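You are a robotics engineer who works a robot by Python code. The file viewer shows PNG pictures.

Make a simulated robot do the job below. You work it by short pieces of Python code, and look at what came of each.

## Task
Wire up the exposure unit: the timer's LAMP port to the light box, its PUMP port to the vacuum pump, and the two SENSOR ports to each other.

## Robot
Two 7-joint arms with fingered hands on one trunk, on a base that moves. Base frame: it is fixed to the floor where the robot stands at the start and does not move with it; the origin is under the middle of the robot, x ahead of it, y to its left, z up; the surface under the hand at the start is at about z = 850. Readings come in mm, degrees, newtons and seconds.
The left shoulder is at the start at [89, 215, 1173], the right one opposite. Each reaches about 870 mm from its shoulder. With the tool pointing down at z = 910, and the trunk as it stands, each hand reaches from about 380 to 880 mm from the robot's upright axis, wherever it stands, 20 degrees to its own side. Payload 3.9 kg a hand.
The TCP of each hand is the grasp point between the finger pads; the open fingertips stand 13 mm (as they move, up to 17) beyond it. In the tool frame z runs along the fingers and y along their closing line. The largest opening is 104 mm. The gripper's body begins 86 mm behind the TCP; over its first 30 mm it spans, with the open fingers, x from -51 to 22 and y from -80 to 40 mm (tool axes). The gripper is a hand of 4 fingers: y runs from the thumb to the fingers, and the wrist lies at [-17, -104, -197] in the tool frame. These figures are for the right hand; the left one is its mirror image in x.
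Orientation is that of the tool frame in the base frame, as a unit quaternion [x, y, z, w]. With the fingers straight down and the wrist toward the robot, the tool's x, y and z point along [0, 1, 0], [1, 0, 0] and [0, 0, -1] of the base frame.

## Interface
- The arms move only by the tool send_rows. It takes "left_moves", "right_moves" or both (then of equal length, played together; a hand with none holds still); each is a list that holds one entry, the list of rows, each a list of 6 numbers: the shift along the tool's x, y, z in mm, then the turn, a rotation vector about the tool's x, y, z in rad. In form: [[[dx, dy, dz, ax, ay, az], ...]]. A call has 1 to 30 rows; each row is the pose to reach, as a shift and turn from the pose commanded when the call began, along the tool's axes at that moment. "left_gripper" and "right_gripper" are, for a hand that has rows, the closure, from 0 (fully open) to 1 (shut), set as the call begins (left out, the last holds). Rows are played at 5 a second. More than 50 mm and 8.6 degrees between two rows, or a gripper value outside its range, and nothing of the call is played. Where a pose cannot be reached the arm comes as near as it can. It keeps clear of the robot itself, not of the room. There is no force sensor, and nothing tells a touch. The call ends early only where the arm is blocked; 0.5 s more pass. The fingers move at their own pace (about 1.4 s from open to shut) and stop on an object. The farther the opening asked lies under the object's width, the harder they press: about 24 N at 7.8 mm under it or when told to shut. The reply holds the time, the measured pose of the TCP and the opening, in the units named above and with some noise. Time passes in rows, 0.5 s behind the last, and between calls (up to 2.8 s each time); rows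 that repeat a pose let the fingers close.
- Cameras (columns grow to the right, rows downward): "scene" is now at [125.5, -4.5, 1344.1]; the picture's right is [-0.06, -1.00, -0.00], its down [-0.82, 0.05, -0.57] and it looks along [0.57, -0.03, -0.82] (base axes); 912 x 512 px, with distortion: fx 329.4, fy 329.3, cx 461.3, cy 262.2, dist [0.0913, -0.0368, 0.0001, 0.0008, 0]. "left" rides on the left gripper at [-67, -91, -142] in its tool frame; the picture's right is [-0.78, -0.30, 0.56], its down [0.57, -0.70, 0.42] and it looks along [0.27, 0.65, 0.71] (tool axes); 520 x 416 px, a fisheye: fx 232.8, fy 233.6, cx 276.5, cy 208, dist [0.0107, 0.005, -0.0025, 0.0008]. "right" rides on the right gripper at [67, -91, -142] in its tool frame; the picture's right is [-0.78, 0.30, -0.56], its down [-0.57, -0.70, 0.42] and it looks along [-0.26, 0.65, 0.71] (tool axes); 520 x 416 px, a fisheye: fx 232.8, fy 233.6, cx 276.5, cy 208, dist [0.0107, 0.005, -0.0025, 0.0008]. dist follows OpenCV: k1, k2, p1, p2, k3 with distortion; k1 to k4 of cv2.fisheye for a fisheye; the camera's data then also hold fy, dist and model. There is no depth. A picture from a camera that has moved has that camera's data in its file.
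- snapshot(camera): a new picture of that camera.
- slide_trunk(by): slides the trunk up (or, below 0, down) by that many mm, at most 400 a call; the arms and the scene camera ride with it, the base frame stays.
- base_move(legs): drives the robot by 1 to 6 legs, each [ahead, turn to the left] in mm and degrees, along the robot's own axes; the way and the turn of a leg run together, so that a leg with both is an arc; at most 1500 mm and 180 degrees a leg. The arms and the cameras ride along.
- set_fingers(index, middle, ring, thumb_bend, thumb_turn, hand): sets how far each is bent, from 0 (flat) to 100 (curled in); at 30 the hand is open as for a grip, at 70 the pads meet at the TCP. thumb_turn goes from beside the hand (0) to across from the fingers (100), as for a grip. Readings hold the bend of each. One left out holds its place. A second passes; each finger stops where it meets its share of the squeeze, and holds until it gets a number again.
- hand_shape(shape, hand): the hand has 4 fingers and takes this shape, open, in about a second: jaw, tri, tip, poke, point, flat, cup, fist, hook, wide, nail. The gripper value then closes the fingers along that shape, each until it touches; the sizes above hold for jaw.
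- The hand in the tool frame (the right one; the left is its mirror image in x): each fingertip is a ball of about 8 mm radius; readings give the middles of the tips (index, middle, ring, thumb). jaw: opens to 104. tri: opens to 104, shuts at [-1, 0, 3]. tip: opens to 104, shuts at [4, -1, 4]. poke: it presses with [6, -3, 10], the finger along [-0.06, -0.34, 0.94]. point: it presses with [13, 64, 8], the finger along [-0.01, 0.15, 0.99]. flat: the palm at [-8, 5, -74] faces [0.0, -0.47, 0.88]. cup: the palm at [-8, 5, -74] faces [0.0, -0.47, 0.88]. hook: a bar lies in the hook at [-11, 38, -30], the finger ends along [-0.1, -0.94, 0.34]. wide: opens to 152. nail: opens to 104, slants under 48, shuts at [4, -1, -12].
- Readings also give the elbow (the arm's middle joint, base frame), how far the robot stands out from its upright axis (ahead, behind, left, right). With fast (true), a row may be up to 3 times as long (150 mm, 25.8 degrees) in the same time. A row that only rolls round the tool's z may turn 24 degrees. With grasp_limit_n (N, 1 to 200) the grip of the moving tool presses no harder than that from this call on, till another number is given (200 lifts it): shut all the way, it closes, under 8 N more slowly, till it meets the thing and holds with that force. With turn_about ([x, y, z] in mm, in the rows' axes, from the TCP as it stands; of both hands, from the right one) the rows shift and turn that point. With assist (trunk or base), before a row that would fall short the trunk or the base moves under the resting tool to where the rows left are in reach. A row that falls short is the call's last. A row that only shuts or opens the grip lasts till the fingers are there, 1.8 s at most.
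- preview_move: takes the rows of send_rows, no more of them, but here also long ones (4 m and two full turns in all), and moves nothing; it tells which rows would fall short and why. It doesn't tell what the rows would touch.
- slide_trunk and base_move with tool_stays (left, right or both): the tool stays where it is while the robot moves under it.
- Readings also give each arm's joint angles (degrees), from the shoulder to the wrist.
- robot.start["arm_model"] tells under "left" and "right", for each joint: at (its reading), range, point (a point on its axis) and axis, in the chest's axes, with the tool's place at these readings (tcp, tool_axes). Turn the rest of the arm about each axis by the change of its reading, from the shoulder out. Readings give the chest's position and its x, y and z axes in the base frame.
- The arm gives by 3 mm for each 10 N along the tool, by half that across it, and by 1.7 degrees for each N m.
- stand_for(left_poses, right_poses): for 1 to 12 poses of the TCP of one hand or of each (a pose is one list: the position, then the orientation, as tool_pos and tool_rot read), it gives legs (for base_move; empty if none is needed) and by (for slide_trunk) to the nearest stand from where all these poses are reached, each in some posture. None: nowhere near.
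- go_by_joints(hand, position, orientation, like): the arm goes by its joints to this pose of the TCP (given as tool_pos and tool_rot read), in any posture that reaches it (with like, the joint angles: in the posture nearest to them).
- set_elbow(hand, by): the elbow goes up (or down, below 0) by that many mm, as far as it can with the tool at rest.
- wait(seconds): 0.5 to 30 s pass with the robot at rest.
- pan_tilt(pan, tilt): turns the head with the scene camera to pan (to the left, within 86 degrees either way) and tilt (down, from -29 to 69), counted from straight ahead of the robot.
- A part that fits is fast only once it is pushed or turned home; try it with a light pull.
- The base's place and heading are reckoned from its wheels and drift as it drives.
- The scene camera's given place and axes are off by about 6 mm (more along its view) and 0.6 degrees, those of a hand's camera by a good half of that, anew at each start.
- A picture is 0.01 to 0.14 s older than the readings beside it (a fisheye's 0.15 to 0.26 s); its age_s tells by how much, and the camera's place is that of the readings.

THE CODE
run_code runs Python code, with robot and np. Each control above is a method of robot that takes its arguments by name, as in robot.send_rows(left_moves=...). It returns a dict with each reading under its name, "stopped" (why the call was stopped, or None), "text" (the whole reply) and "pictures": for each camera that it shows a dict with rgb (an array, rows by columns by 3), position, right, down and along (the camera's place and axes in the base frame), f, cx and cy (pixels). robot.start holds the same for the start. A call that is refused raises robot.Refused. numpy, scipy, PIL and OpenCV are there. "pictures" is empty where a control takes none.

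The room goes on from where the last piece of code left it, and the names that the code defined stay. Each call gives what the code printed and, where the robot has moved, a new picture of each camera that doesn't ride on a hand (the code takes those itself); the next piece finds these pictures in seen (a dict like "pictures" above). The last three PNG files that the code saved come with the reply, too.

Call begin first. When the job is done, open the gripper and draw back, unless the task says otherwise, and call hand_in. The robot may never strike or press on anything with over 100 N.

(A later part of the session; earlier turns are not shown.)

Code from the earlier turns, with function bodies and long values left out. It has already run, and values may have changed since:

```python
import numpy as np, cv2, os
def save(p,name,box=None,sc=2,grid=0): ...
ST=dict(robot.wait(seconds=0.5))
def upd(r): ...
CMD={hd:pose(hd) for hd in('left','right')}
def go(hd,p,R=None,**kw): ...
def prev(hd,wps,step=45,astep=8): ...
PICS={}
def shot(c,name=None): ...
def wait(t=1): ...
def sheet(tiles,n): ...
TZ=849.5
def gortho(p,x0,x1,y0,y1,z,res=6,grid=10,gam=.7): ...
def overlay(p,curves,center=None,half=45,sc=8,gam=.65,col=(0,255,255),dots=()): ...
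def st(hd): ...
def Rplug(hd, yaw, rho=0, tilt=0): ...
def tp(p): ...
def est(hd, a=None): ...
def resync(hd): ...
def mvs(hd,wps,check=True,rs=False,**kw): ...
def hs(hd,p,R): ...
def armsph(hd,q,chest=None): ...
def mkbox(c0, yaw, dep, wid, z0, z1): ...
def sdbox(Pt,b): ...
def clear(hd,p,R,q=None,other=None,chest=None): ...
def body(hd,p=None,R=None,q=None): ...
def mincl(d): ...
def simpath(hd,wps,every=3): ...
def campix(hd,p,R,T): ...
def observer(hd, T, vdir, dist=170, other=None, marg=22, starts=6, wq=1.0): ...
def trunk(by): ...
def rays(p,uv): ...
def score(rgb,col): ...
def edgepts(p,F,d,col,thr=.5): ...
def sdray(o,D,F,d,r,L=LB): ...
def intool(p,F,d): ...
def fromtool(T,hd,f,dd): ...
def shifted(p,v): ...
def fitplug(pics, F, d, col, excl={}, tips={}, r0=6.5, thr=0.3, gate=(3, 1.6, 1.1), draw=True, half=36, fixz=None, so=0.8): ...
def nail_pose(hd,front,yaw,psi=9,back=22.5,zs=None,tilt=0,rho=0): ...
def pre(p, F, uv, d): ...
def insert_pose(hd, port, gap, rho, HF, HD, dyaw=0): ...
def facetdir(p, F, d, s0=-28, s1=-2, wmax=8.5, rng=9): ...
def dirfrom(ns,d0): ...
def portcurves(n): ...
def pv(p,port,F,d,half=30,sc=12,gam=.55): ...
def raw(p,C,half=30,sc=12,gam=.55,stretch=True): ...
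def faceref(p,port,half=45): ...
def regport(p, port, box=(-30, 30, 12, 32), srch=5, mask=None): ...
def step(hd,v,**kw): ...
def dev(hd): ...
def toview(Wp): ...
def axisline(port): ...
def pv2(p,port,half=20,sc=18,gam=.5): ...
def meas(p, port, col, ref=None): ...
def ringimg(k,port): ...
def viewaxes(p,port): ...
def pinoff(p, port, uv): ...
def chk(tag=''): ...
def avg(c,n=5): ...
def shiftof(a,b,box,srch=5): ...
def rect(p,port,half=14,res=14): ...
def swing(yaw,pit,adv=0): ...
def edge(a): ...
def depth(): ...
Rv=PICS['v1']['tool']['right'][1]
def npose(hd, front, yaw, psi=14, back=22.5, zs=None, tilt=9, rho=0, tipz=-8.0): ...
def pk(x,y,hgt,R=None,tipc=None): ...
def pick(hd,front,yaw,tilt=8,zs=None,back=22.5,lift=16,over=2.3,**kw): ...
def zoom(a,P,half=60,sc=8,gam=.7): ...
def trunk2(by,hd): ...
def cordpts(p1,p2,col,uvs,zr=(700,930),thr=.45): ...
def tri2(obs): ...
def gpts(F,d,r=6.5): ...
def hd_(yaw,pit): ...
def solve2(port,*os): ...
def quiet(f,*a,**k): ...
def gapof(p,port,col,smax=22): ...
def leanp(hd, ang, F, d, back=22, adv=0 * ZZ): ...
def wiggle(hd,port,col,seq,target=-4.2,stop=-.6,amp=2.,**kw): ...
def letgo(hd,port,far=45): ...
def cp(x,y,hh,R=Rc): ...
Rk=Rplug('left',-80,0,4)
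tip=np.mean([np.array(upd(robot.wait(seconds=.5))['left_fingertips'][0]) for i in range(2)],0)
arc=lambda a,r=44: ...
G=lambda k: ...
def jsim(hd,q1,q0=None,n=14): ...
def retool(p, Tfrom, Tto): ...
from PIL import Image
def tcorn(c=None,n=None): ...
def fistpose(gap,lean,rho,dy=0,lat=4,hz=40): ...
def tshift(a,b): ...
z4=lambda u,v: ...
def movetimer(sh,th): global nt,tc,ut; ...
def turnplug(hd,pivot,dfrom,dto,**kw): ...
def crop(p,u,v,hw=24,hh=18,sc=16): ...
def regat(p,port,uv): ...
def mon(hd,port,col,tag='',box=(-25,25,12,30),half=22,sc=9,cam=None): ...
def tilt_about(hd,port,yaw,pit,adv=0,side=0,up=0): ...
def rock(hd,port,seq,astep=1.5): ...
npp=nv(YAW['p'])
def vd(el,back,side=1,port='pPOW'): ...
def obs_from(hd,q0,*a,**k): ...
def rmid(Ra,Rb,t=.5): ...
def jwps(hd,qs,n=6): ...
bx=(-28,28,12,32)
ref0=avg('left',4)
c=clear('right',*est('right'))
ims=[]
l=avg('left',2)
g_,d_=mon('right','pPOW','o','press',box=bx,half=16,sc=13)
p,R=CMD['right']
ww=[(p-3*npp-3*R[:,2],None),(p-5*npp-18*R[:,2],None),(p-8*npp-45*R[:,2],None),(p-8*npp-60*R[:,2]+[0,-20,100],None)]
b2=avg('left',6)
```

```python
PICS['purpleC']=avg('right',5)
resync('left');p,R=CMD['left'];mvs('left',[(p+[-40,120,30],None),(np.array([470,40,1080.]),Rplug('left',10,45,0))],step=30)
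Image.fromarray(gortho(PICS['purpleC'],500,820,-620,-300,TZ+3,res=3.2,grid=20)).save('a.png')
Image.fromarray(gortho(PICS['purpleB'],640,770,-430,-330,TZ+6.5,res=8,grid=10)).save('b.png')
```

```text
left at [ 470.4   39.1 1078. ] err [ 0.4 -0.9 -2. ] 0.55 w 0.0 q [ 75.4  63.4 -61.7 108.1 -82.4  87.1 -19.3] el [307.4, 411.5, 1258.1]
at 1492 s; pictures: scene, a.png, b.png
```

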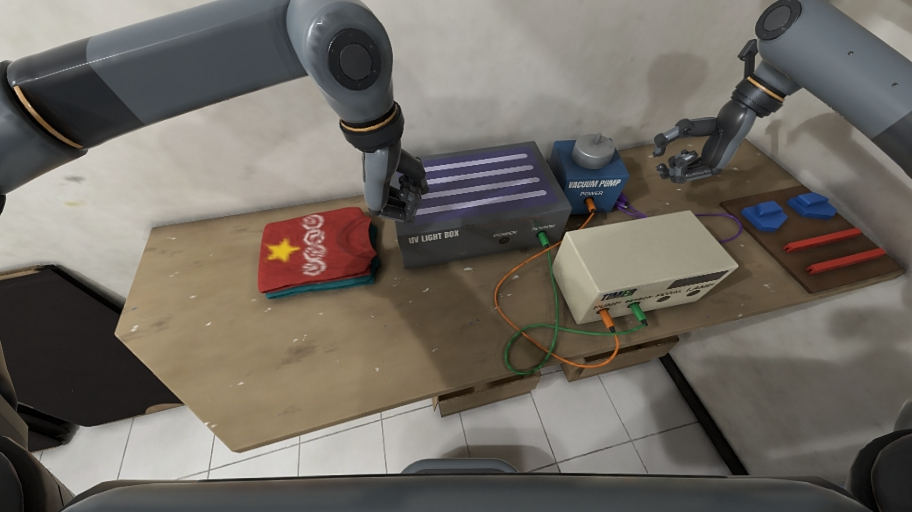

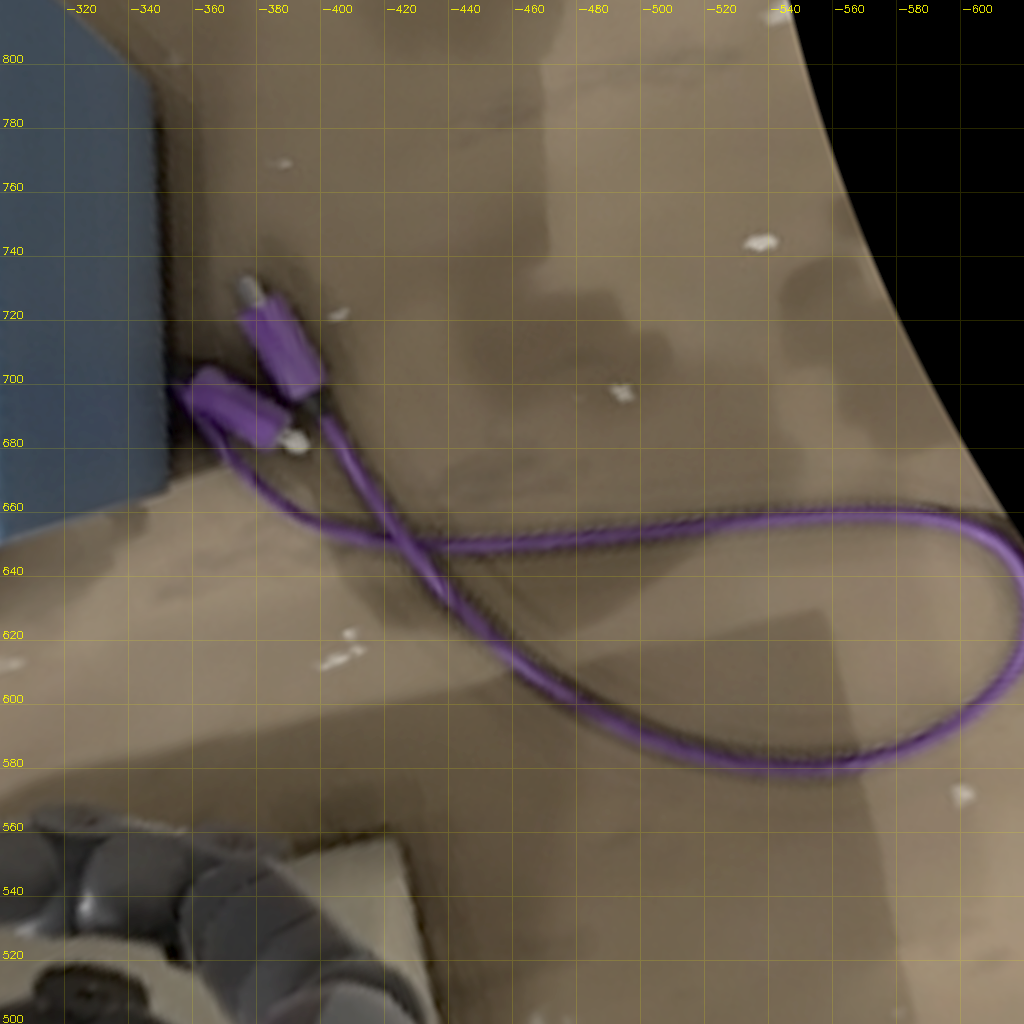

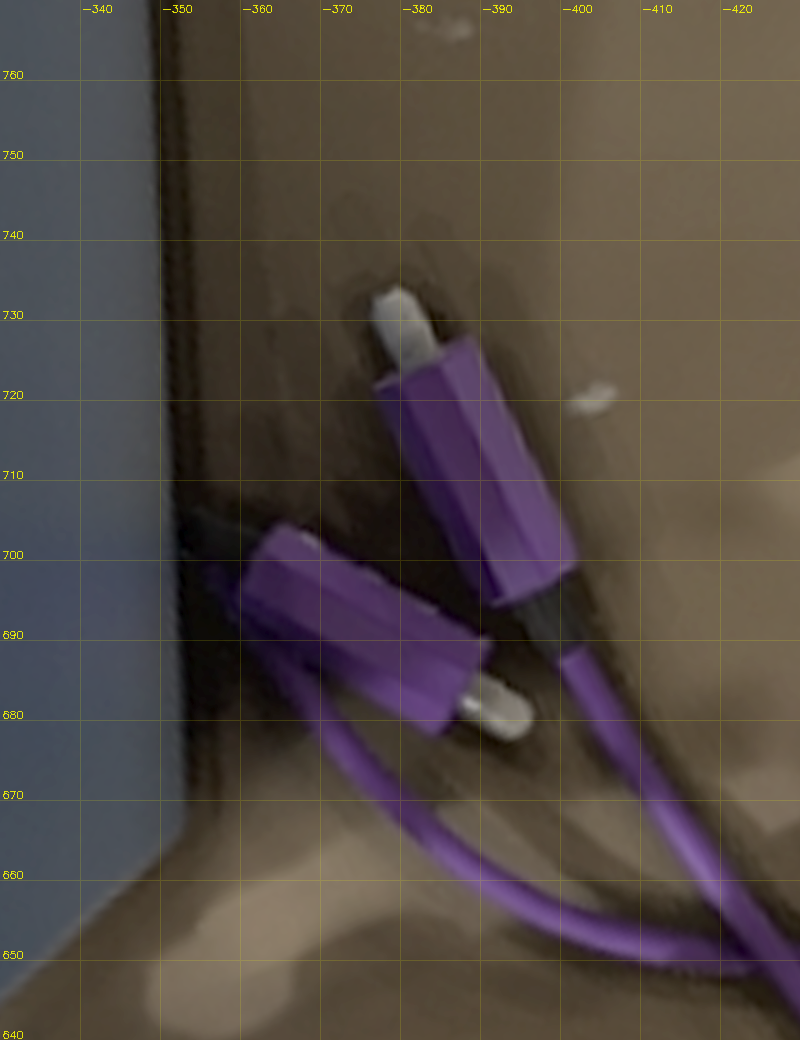

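```python
print(tip,Rk,Rv)
resync('right')
Rc=Rplug('right',46,0,0);cp=np.array([627,-446.,TZ+8])
pcg=cp-Rc@np.array([4,-1,4.])
c=clear('right',pcg,Rc);print({k:(int(v.argmin()),round(float(v.min()),1)) for k,v in c.items() if v.min()<30})
wr=[(np.array([625,-420,1020.]),Rplug('right',25,20,0)),(pcg+[0,0,110],Rc),(pcg+[0,0,30],Rc)]
simpath('right',wr,every=2);prev('right',wr+[(pcg,Rc),(pcg+[-40,-100,30],Rc)])
```

```text
[-9.3 36.8  5.2] [[-0.2  1.   0. ]
 [ 1.   0.2 -0.1]
 [-0.1  0.  -1. ]] [[ 0.1  1.   0. ]
 [ 1.  -0.1 -0. ]
 [-0.   0.  -1. ]]
{'timer': (1, -9.7), 'table': (10, -2.0)}
[ 622. -361. 1025.] 0.0 [ 73.  74. -73.  72. 115. -87. 115.] el [ 266. -448. 1265.] ('timer', 4, 38)
[ 623. -378. 1024.] 0.0 [ 78.  75. -80.  75. 109. -85. 107.] el [ 269. -444. 1278.] ('timer', 5, 45)
[ 624. -395. 1022.] 0.0 [ 80.  76. -83.  79.  99. -83. 100.] el [ 265. -446. 1284.] ('timer', 5, 51)
[ 625. -412. 1021.] 0.0 [ 79.  78. -83.  85.  89. -81.  95.] el [ 257. -452. 1284.] ('timer', 5, 63)
[ 625. -427. 1008.] 0.0 [ 72.  81. -79.  92.  75. -76.  91.] el [ 241. -465. 1271.] ('timer', 9, 61)
[ 625. -442.  984.] 0.0 [ 59.  83. -70.  98.  58. -70.  88.] el [ 218. -479. 1245.] ('timer', 9, 43)
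[ 625. -450.  945.] 0.0 [ 46.  80. -62.  99.  46. -66.  88.] el [ 207. -484. 1211.] ('timer', 8, 23)
[ 625. -450.  892.] 0.0 [ 38.  73. -57.  94.  39. -64.  88.] el [ 208. -477. 1169.] ('timer', 2, 12)
worst ('timer', 2, 12)
every row is in reach
right fingertips at the last pose, as now bent (base frame): [[606.0, -555.0, 904.0], [577.0, -556.0, 938.0], [561.0, -567.0, 946.0], [573.0, -537.0, 905.0]]
at 1492 s; pictures: scene
```

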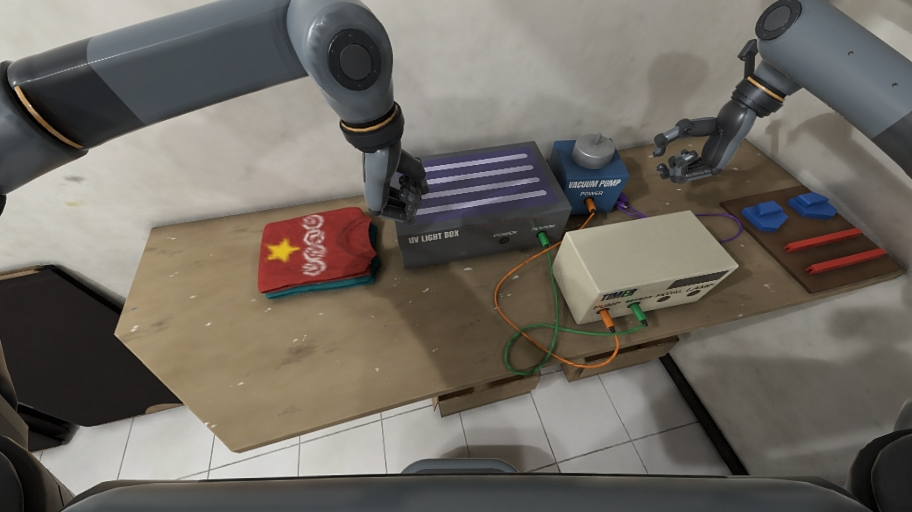

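```python
Rc=Rplug('right',113,0,0);cp=np.array([627,-446.,TZ+8+2])
pcg=cp-Rc@np.array([4,-1,4.])
for dv in([0,0,0],[-52,-90,0]):
    c=clear('right',pcg+dv,Rc);print({k:(int(v.argmin()),round(float(v.min()),1)) for k,v in c.items() if v.min()<30})
wr=[(np.array([625,-430,1030.]),Rplug('right',35,15,0)),(pcg+[0,-10,130],Rc),(pcg+[0,0,35],Rc)]
w_=simpath('right',wr,every=3)
mvs('right',wr[:2],step=25,astep=6)
upd(robot.hand_shape(shape='tip',hand='right'))
mvs('right',wr[2:],step=20,grip=1.0,hold=3,grasp_limit_n=20);wait(.8);st('right')
a1=avg('right',4);save(a1,'r.png')
Image.fromarray(gortho(a1,560,760,-530,-330,TZ+3,res=5,grid=20)).save('a.png')
```

```text
{'timer': (11, 7.0), 'table': (10, 0.0)}
{'table': (10, 0.0)}
[ 622. -361. 1026.] 0.0 [ 73.  74. -72.  72. 115. -87. 114.] el [ 266. -448. 1265.] ('timer', 4, 39)
[ 623. -387. 1028.] 0.0 [ 80.  75. -81.  77. 104. -84. 101.] el [ 266. -445. 1283.] ('timer', 5, 51)
[ 624. -413. 1029.] 0.0 [ 79.  79. -82.  85.  89. -80.  91.] el [ 253. -455. 1286.] ('timer', 5, 71)
[ 625. -433. 1026.] 0.0 [ 70.  83. -75.  94.  75. -73.  78.] el [ 228. -472. 1274.] ('timer', 9, 71)
[ 627. -442. 1015.] 0.0 [ 56.  86. -61.  96.  73. -61.  54.] el [ 202. -486. 1253.] ('timer', 9, 60)
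[ 628. -451. 1004.] 0.0 [ 41.  84. -43.  93.  79. -54.  22.] el [ 187. -493. 1225.] ('timer', 9, 55)
[ 629. -459.  994.] 0.0 [ 31.  75. -23.  85.  87. -59. -15.] el [ 189. -486. 1176.] ('timer', 9, 59)
[ 629. -452.  922.] 0.0 [ 26.  68. -23.  83.  81. -55. -17.] el [ 189. -475. 1136.] ('timer', 7, 30)
[ 629. -449.  898.] 0.0 [ 25.  65. -23.  81.  79. -53. -18.] el [ 190. -470. 1123.] ('timer', 7, 26)
worst ('timer', 7, 26)
right at [ 629.7 -457.4  992.4] err [ 0.2  1.9 -1.1] 0.63 w 21.0 q [ 48.2  85.9 -53.6  86.  102.9 -45.8 -16.8] el [191.6, -488.2, 1245.8]
right at [ 632.5 -448.   897.6] err [ 3.   1.3 -0.9] 0.63 w 38.1 q [ 43.6  78.3 -58.1  81.7  99.1 -36.5 -18.1] el [205.8, -482.1, 1208.0]
right [ 632.6 -448.1  897.6] w 13.6 [[8.5, 12.6, 3.9], [-11.2, -2.8, -45.8], [-30.0, -6.9, -54.4], [-0.2, -16.9, 3.0]] [67.0, 93.0, 95.0, 63.0, 100.0]
at 1502 s; pictures: scene, r.png, a.png
```

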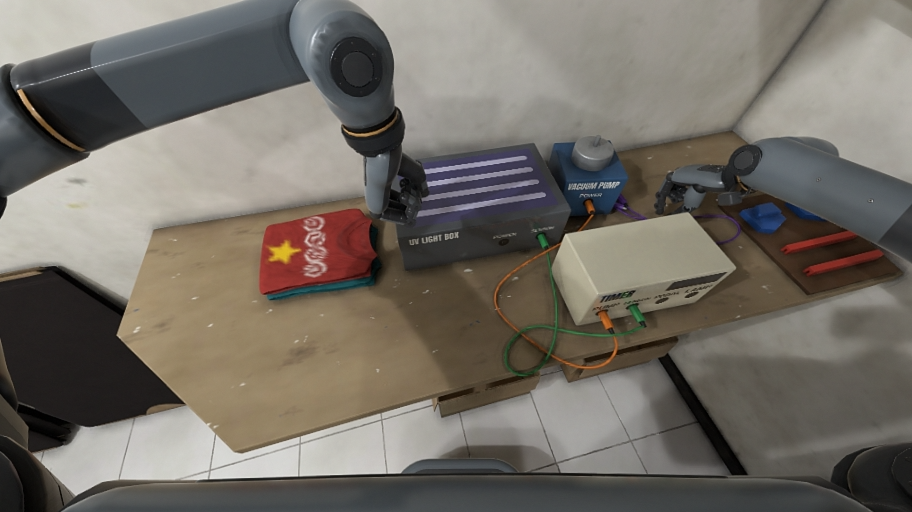

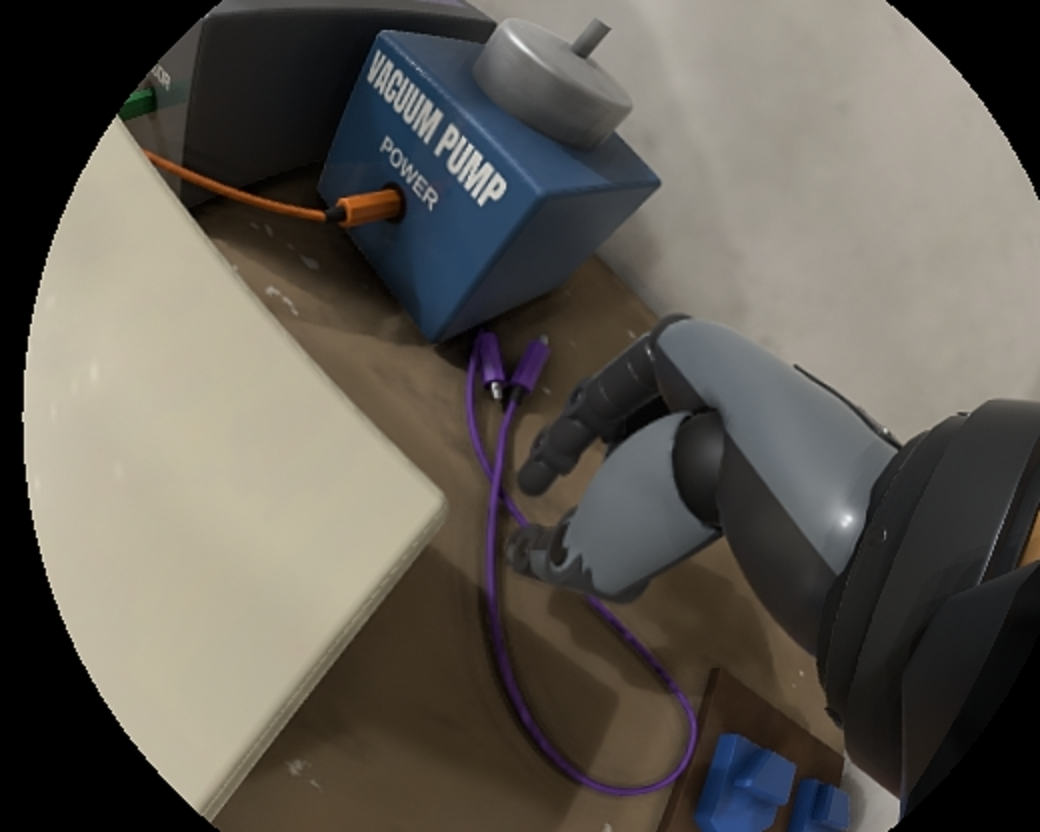

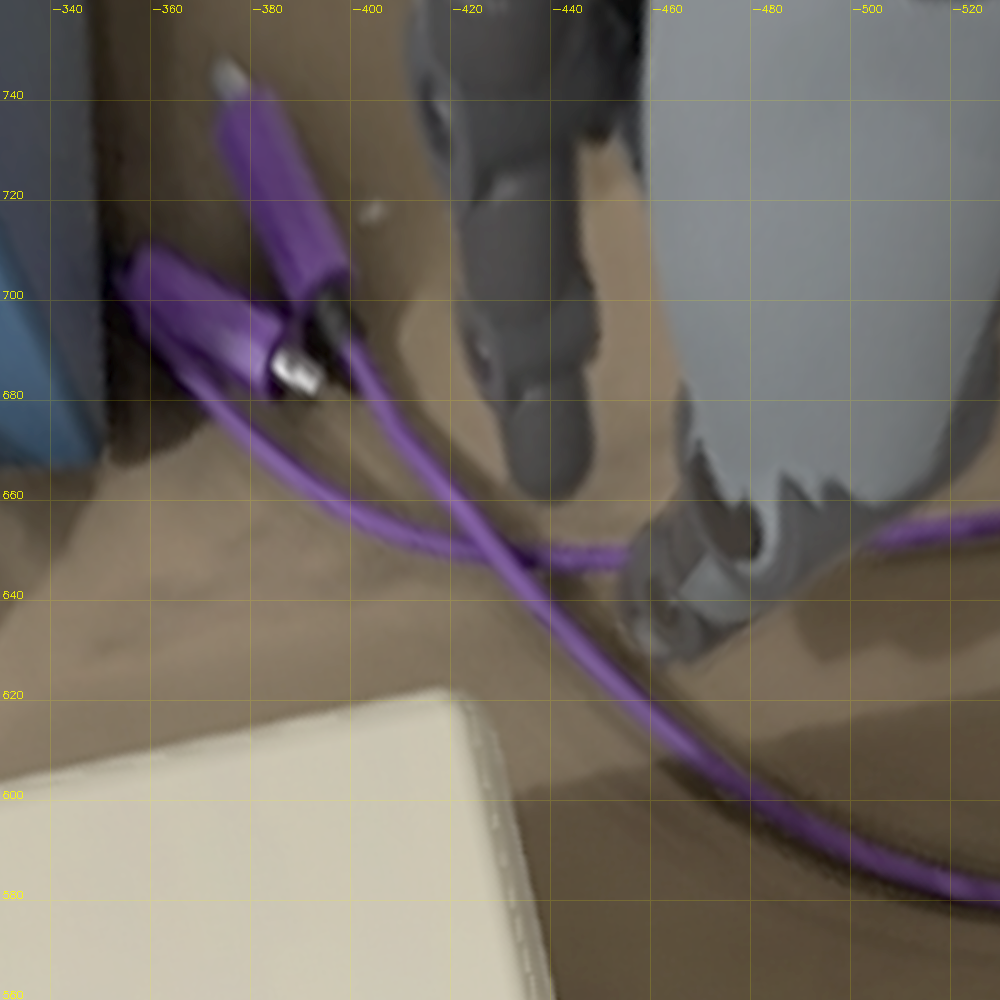

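```python
wait(1);st('right');tips=np.array(ST['right_fingertips']);mid=(tips[0]+tips[3])/2;print(mid)
Rc=Rplug('right',91,0,0)
def cpose(x,y,hh,R=None):
    R=Rc if R is None else R;return np.array([x,y,TZ+8+hh])-R@mid
resync('right')
go('right',cpose(627,-447.5,16),Rc,step=8,astep=4,verbose=False);wait(.6);D0=dev('right')[0];print(D0)
e=D0*[1,1,0]
for hh in(7,4,2,0.5,-1):
    go('right',cpose(627,-447.5,hh)-e,Rc,step=2,verbose=False);wait(.5);d_=dev('right')[0]-D0;print(hh,d_)
    if d_[2]>1.6: break
a0=avg('right',2)
go('right',CMD['right'][0]+[-28,-42,0],step=4,verbose=False);wait(.5);print(dev('right')[0]-D0)
a1=avg('right',3);save(a0,'r0.png',(190,130,350,340),4);save(a1,'r.png')
```

```text
right [ 632.6 -448.   897.6] w 0.2 [[5.7, -4.5, 1.3], [-10.9, -4.2, -49.5], [-30.7, -7.0, -57.4], [-5.1, 0.0, 0.1]] [73.0, 96.0, 98.0, 71.0, 100.0]
[ 0.3 -2.2  0.7]
[-1.1 -1.2  1. ]
7 [ 0.8 -0.1 -0.3]
4 [-0.1 -1.1 -0.9]
2 [1.6 1.  0.3]
0.5 [ 0.5 -0.7  0.4]
-1 [0.5 0.5 2. ]
[0.5 1.8 1.9]
at 1517 s; pictures: scene, r0.png, r.png
```

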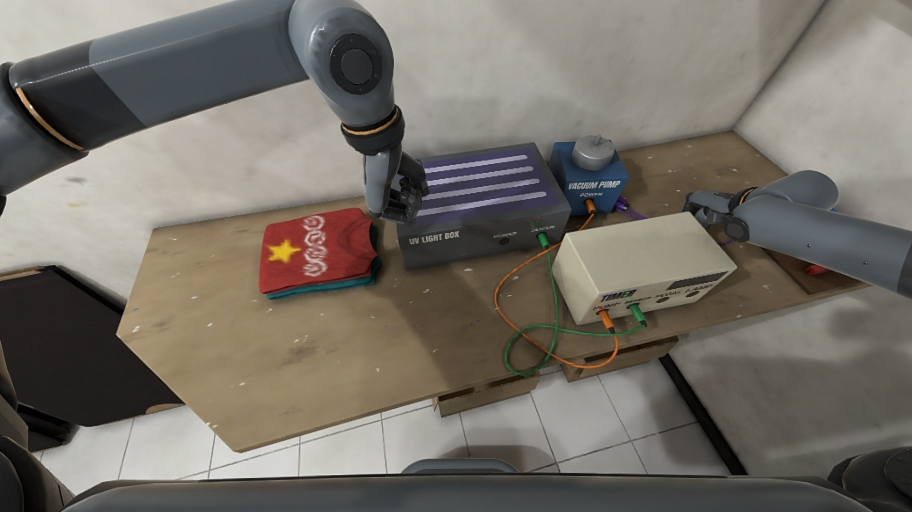

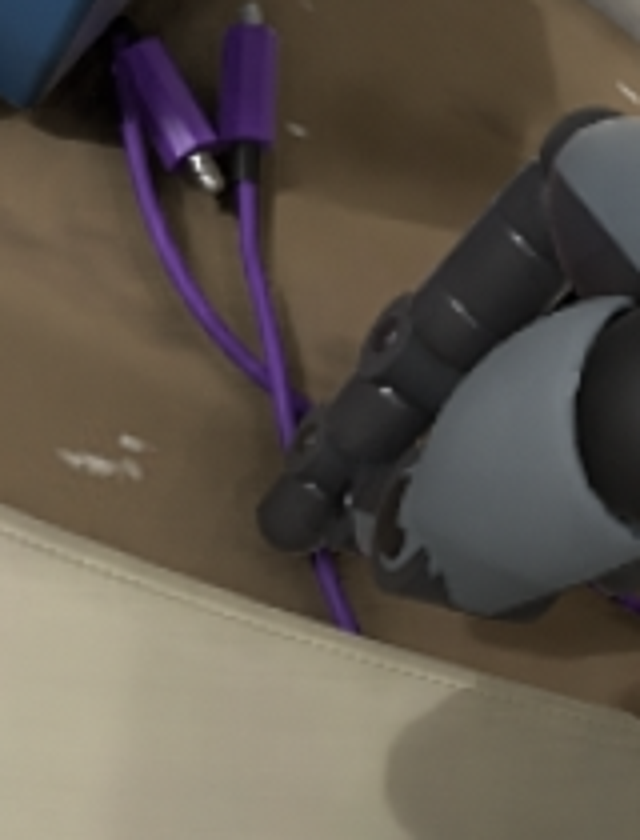

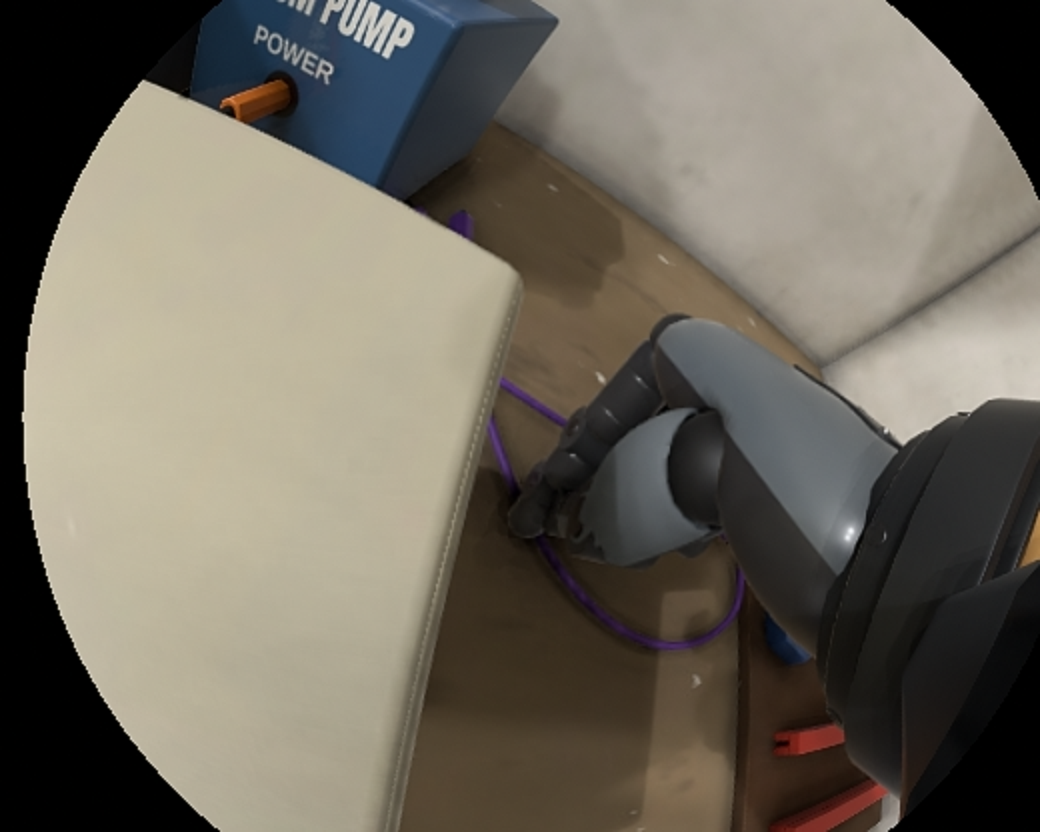

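```python
go('right',CMD['right'][0]+[0,0,15],step=5,verbose=False)
mvs('right',[(np.array([650,-490,960.]),Rplug('right',100,0,0))],step=20,grip=.8);wait(1.5);st('right')
a1=avg('right',4);save(a1,'r.png')
Image.fromarray(gortho(a1,560,760,-560,-330,TZ+4,res=4.5,grid=20)).save('a.png')
```

```text
right at [ 650.3 -489.8  961.6] err [0.3 0.2 1.6] 0.15 w 21.1 q [ 49.5  82.1 -59.2  80.4  93.5 -40.8  -1.6] el [207.3, -483.3, 1230.9]
right [ 650.6 -490.2  961.3] w 21.1 [[8.3, 17.2, 3.8], [-10.5, -3.2, -45.5], [-30.2, -7.1, -53.9], [0.0, -20.0, 3.1]] [63.0, 93.0, 95.0, 62.0, 100.0]
at 1523 s; pictures: scene, r.png, a.png
```

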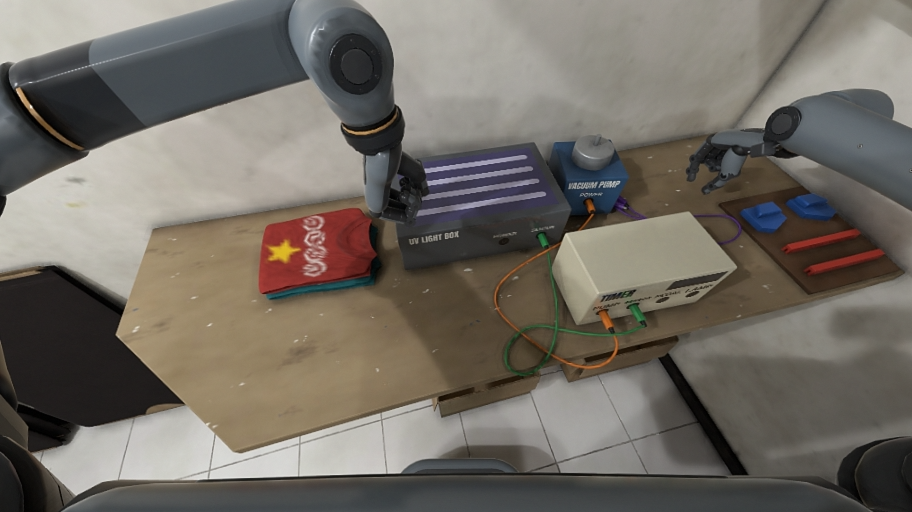

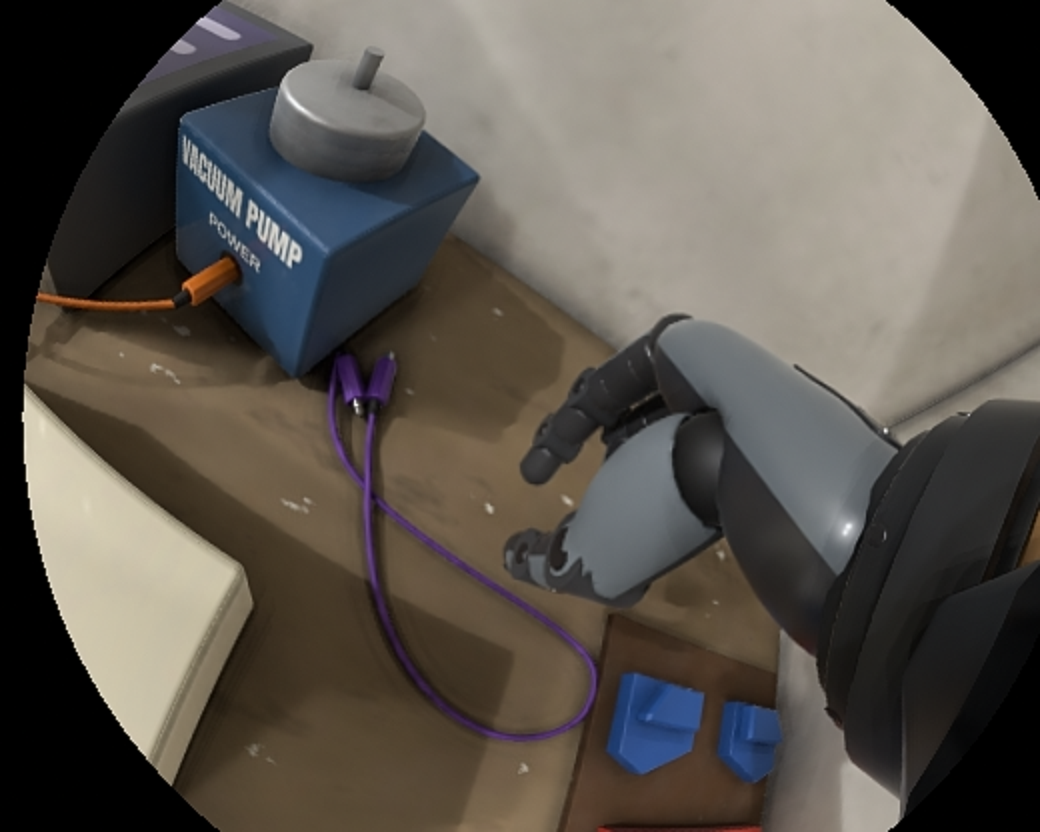

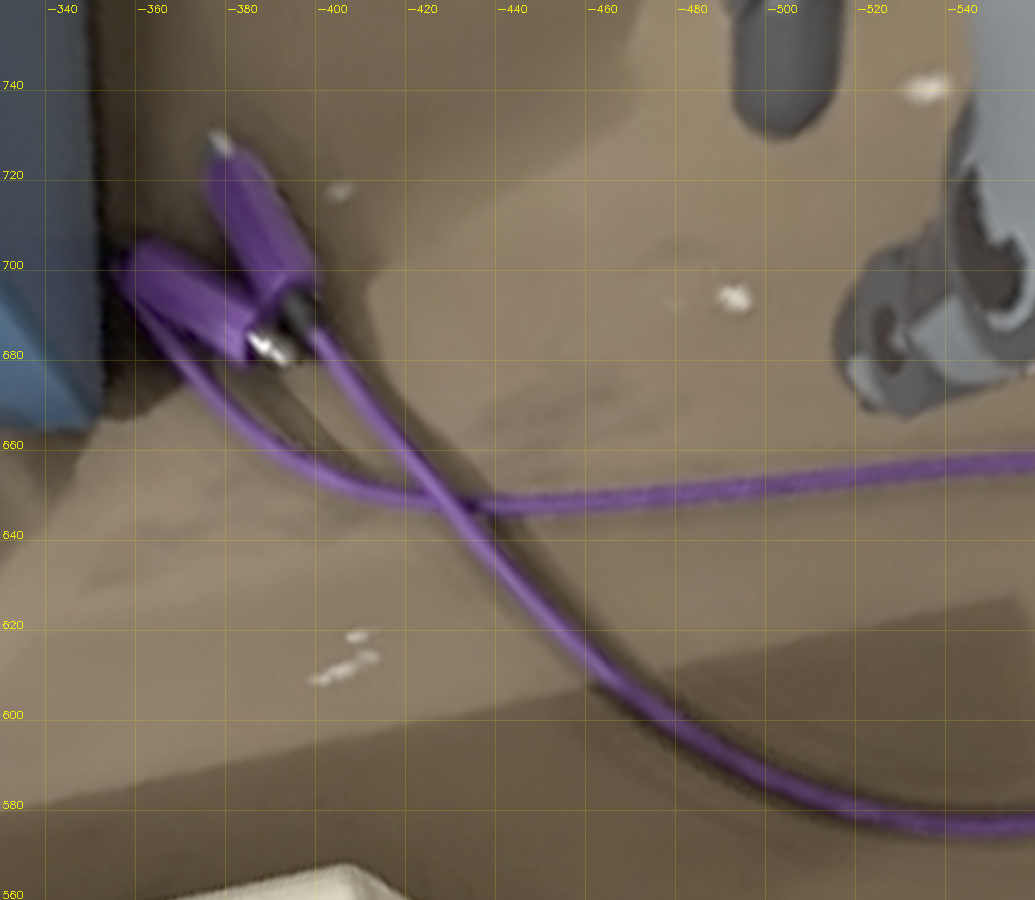

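```python
go('right',CMD['right'][0],hold=6,grip=.965,verbose=False);wait(1.5);st('right')
tips=np.array(ST['right_fingertips']);mid=(tips[0]+tips[3])/2;lc=tips[0]-tips[3];off=np.degrees(np.arctan2(lc[0],lc[1]));print(mid,lc,off)
yawc=48-16+90-off;print(yawc)
Rc=Rplug('right',yawc,0,0)
c=clear('right',cpose(625,-451,0),Rc);print({k:(int(v.argmin()),round(float(v.min()),1)) for k,v in c.items() if v.min()<30})
resync('right')
mvs('right',[(cpose(625,-451,70),Rc),(cpose(625,-451,10),Rc)],step=12,astep=4,verbose=False);wait(.6);D0=dev('right')[0];print(D0)
a0=avg('right',4);T_=tp(a0)
Image.fromarray(overlay(a0,[np.array([T_[0]+T_[1]@t-[0,0,8],np.r_[(T_[0]+T_[1]@t)[:2],TZ+4]]) for t in(tips[0],tips[3])],center=np.array([625,-451,TZ+4.]),half=50,sc=8)).save('a.png')
```

```text
right [ 650.6 -490.2  961.3] w 2.2 [[6.8, 9.1, 3.6], [-10.5, -3.2, -45.5], [-30.2, -7.1, -53.9], [0.3, -10.5, 3.2]] [68.0, 93.0, 95.0, 69.0, 100.0]
[ 3.5 -0.7  3.4] [ 6.5 19.6  0.4] 18.347206503283772
103.65279349671623
{'timer': (11, 4.4), 'table': (10, -2.6)}
[-0.5 -1.1 -0.4]
at 1530 s; pictures: scene, a.png
```

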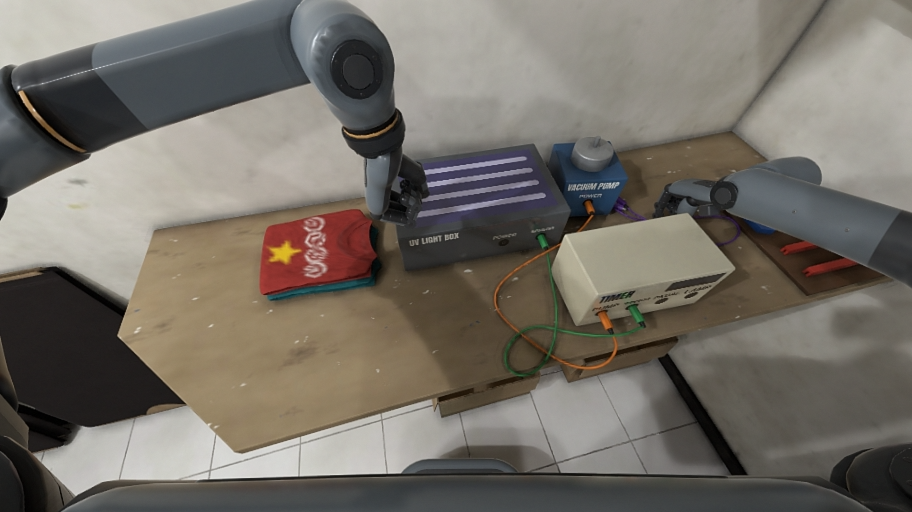

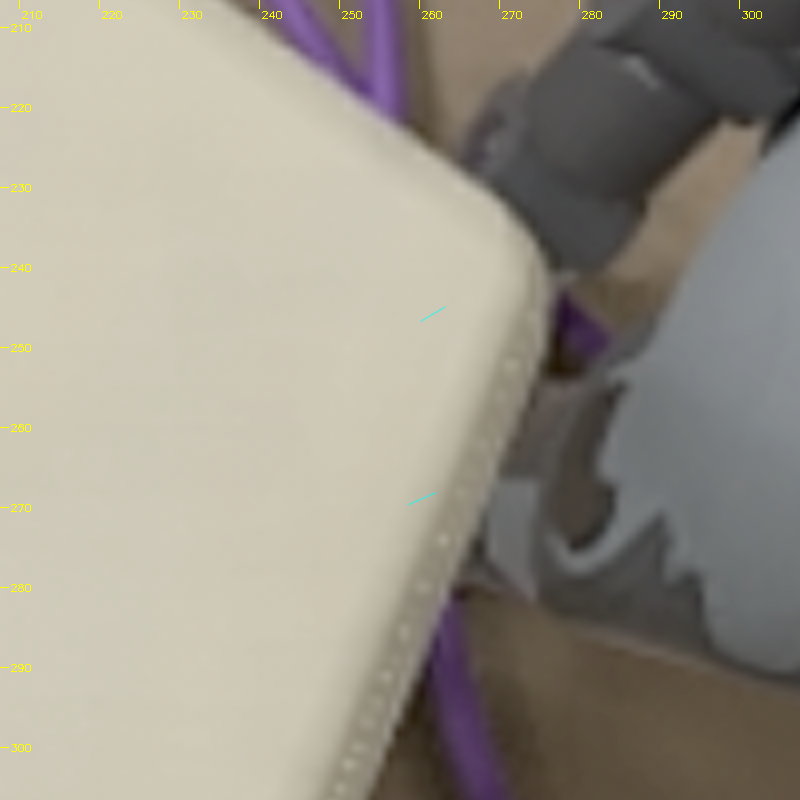

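```python
e=D0*[1,1,0]*.5
for hh in(5,3,1.5,0.3,-1):
    go('right',cpose(625,-451,hh)-e,Rc,step=2,verbose=False);wait(.5);d_=dev('right')[0]-D0;print(hh,d_)
    if d_[2]>1.7: break
go('right',CMD['right'][0]+[-22,-48,0],step=4,verbose=False);wait(.5);print(dev('right')[0]-D0);st('right')
a1=avg('right',3);save(a1,'r.png');save(shot('scene'),'s.png',(560,150,800,290),5)
```

```text
5 [-0.2 -0.9  1.4]
3 [-0.4  0.7  1.9]
[ 0.1 -0.3  1.5]
right [ 604.4 -502.7  864.2] w 0.0 [[7.0, 6.4, 4.2], [-10.9, -4.0, -46.5], [-29.3, -7.2, -56.0], [0.6, -6.0, 2.4]] [70.0, 94.0, 96.0, 71.0, 100.0]
at 1537 s; pictures: scene, r.png, s.png
```

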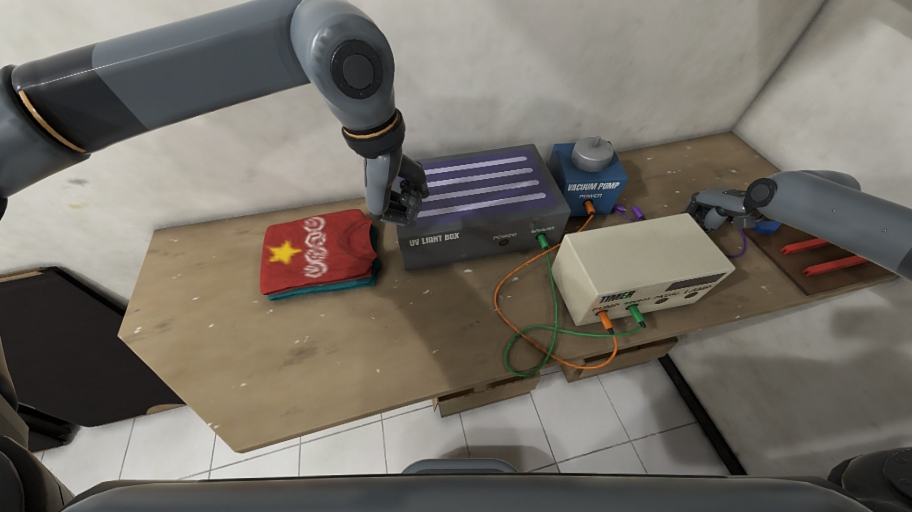

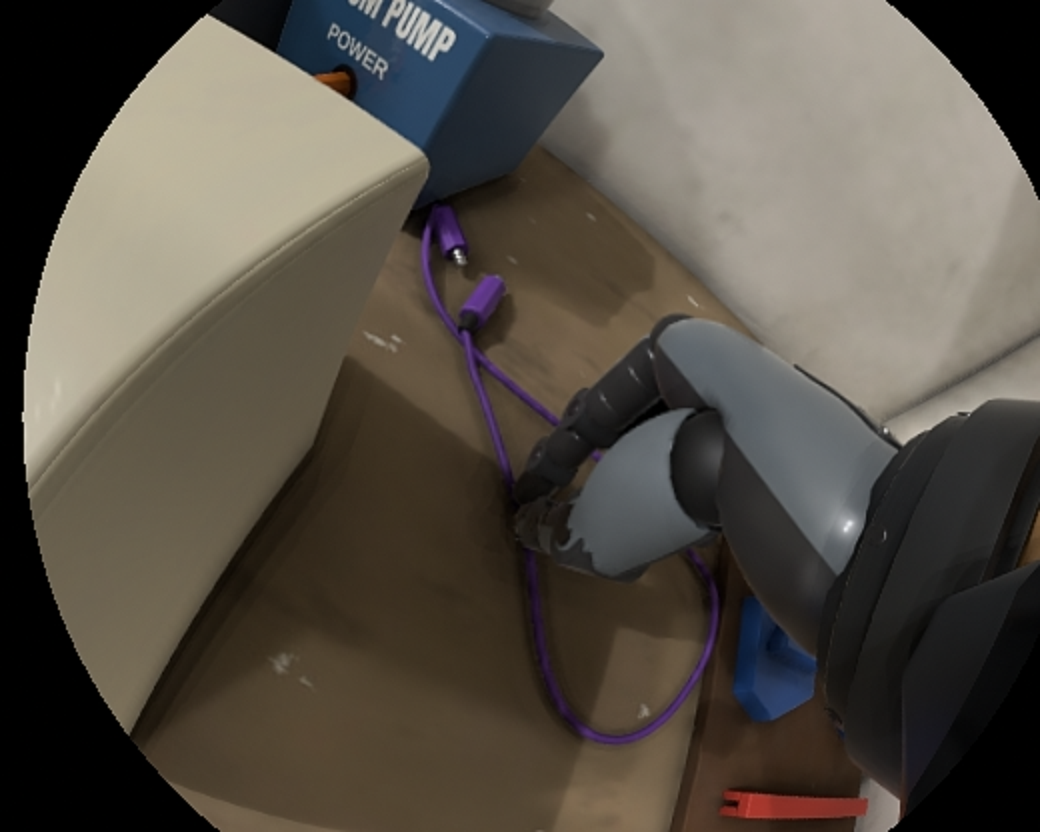

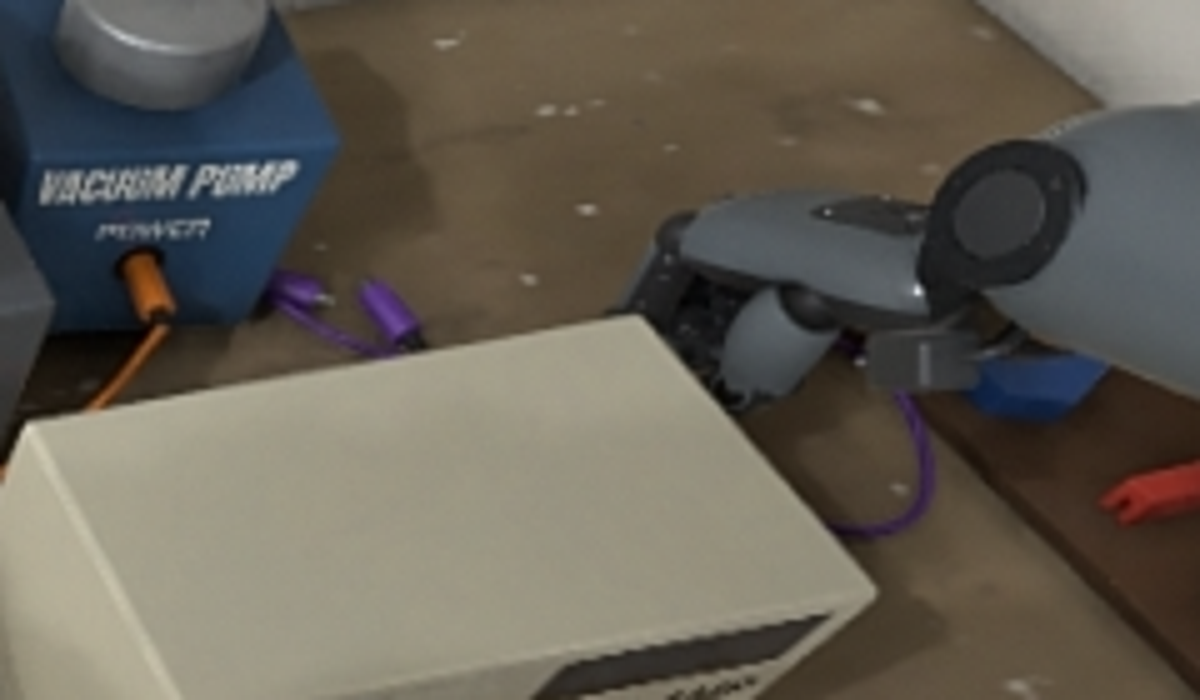

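```python
go('right',CMD['right'][0]+[-38,-53,0],step=4,verbose=False);wait(.5);print(dev('right')[0]-D0);st('right')
go('right',CMD['right'][0]+[0,0,12],step=3,verbose=False)
mvs('right',[(np.array([640,-510,960.]),Rplug('right',100,0,0))],step=20,grip=.8);wait(1.5);st('right')
a1=avg('right',4);save(a1,'r.png')
Image.fromarray(gortho(a1,500,740,-600,-330,TZ+5,res=4,grid=20)).save('a.png')
```

```text
[-0.1  1.4  0.9]
right [ 566.4 -553.   864.7] w 0.0 [[7.0, 6.4, 4.2], [-10.9, -4.0, -46.5], [-29.3, -7.2, -56.0], [0.7, -7.0, 2.2]] [70.0, 94.0, 96.0, 71.0, 100.0]
right at [ 638.5 -509.3  961.6] err [-1.5  0.7  1.6] 0.32 w 21.4 q [ 46.9  83.1 -56.7  79.   96.3 -41.3  -6. ] el [199.8, -488.7, 1234.0]
right [ 638.2 -509.6  961.2] w 21.4 [[7.7, 16.6, 4.1], [-11.3, -4.2, -46.4], [-30.0, -6.8, -53.3], [0.1, -18.3, 4.0]] [62.0, 93.0, 95.0, 62.0, 100.0]
at 1545 s; pictures: scene, r.png, a.png
```

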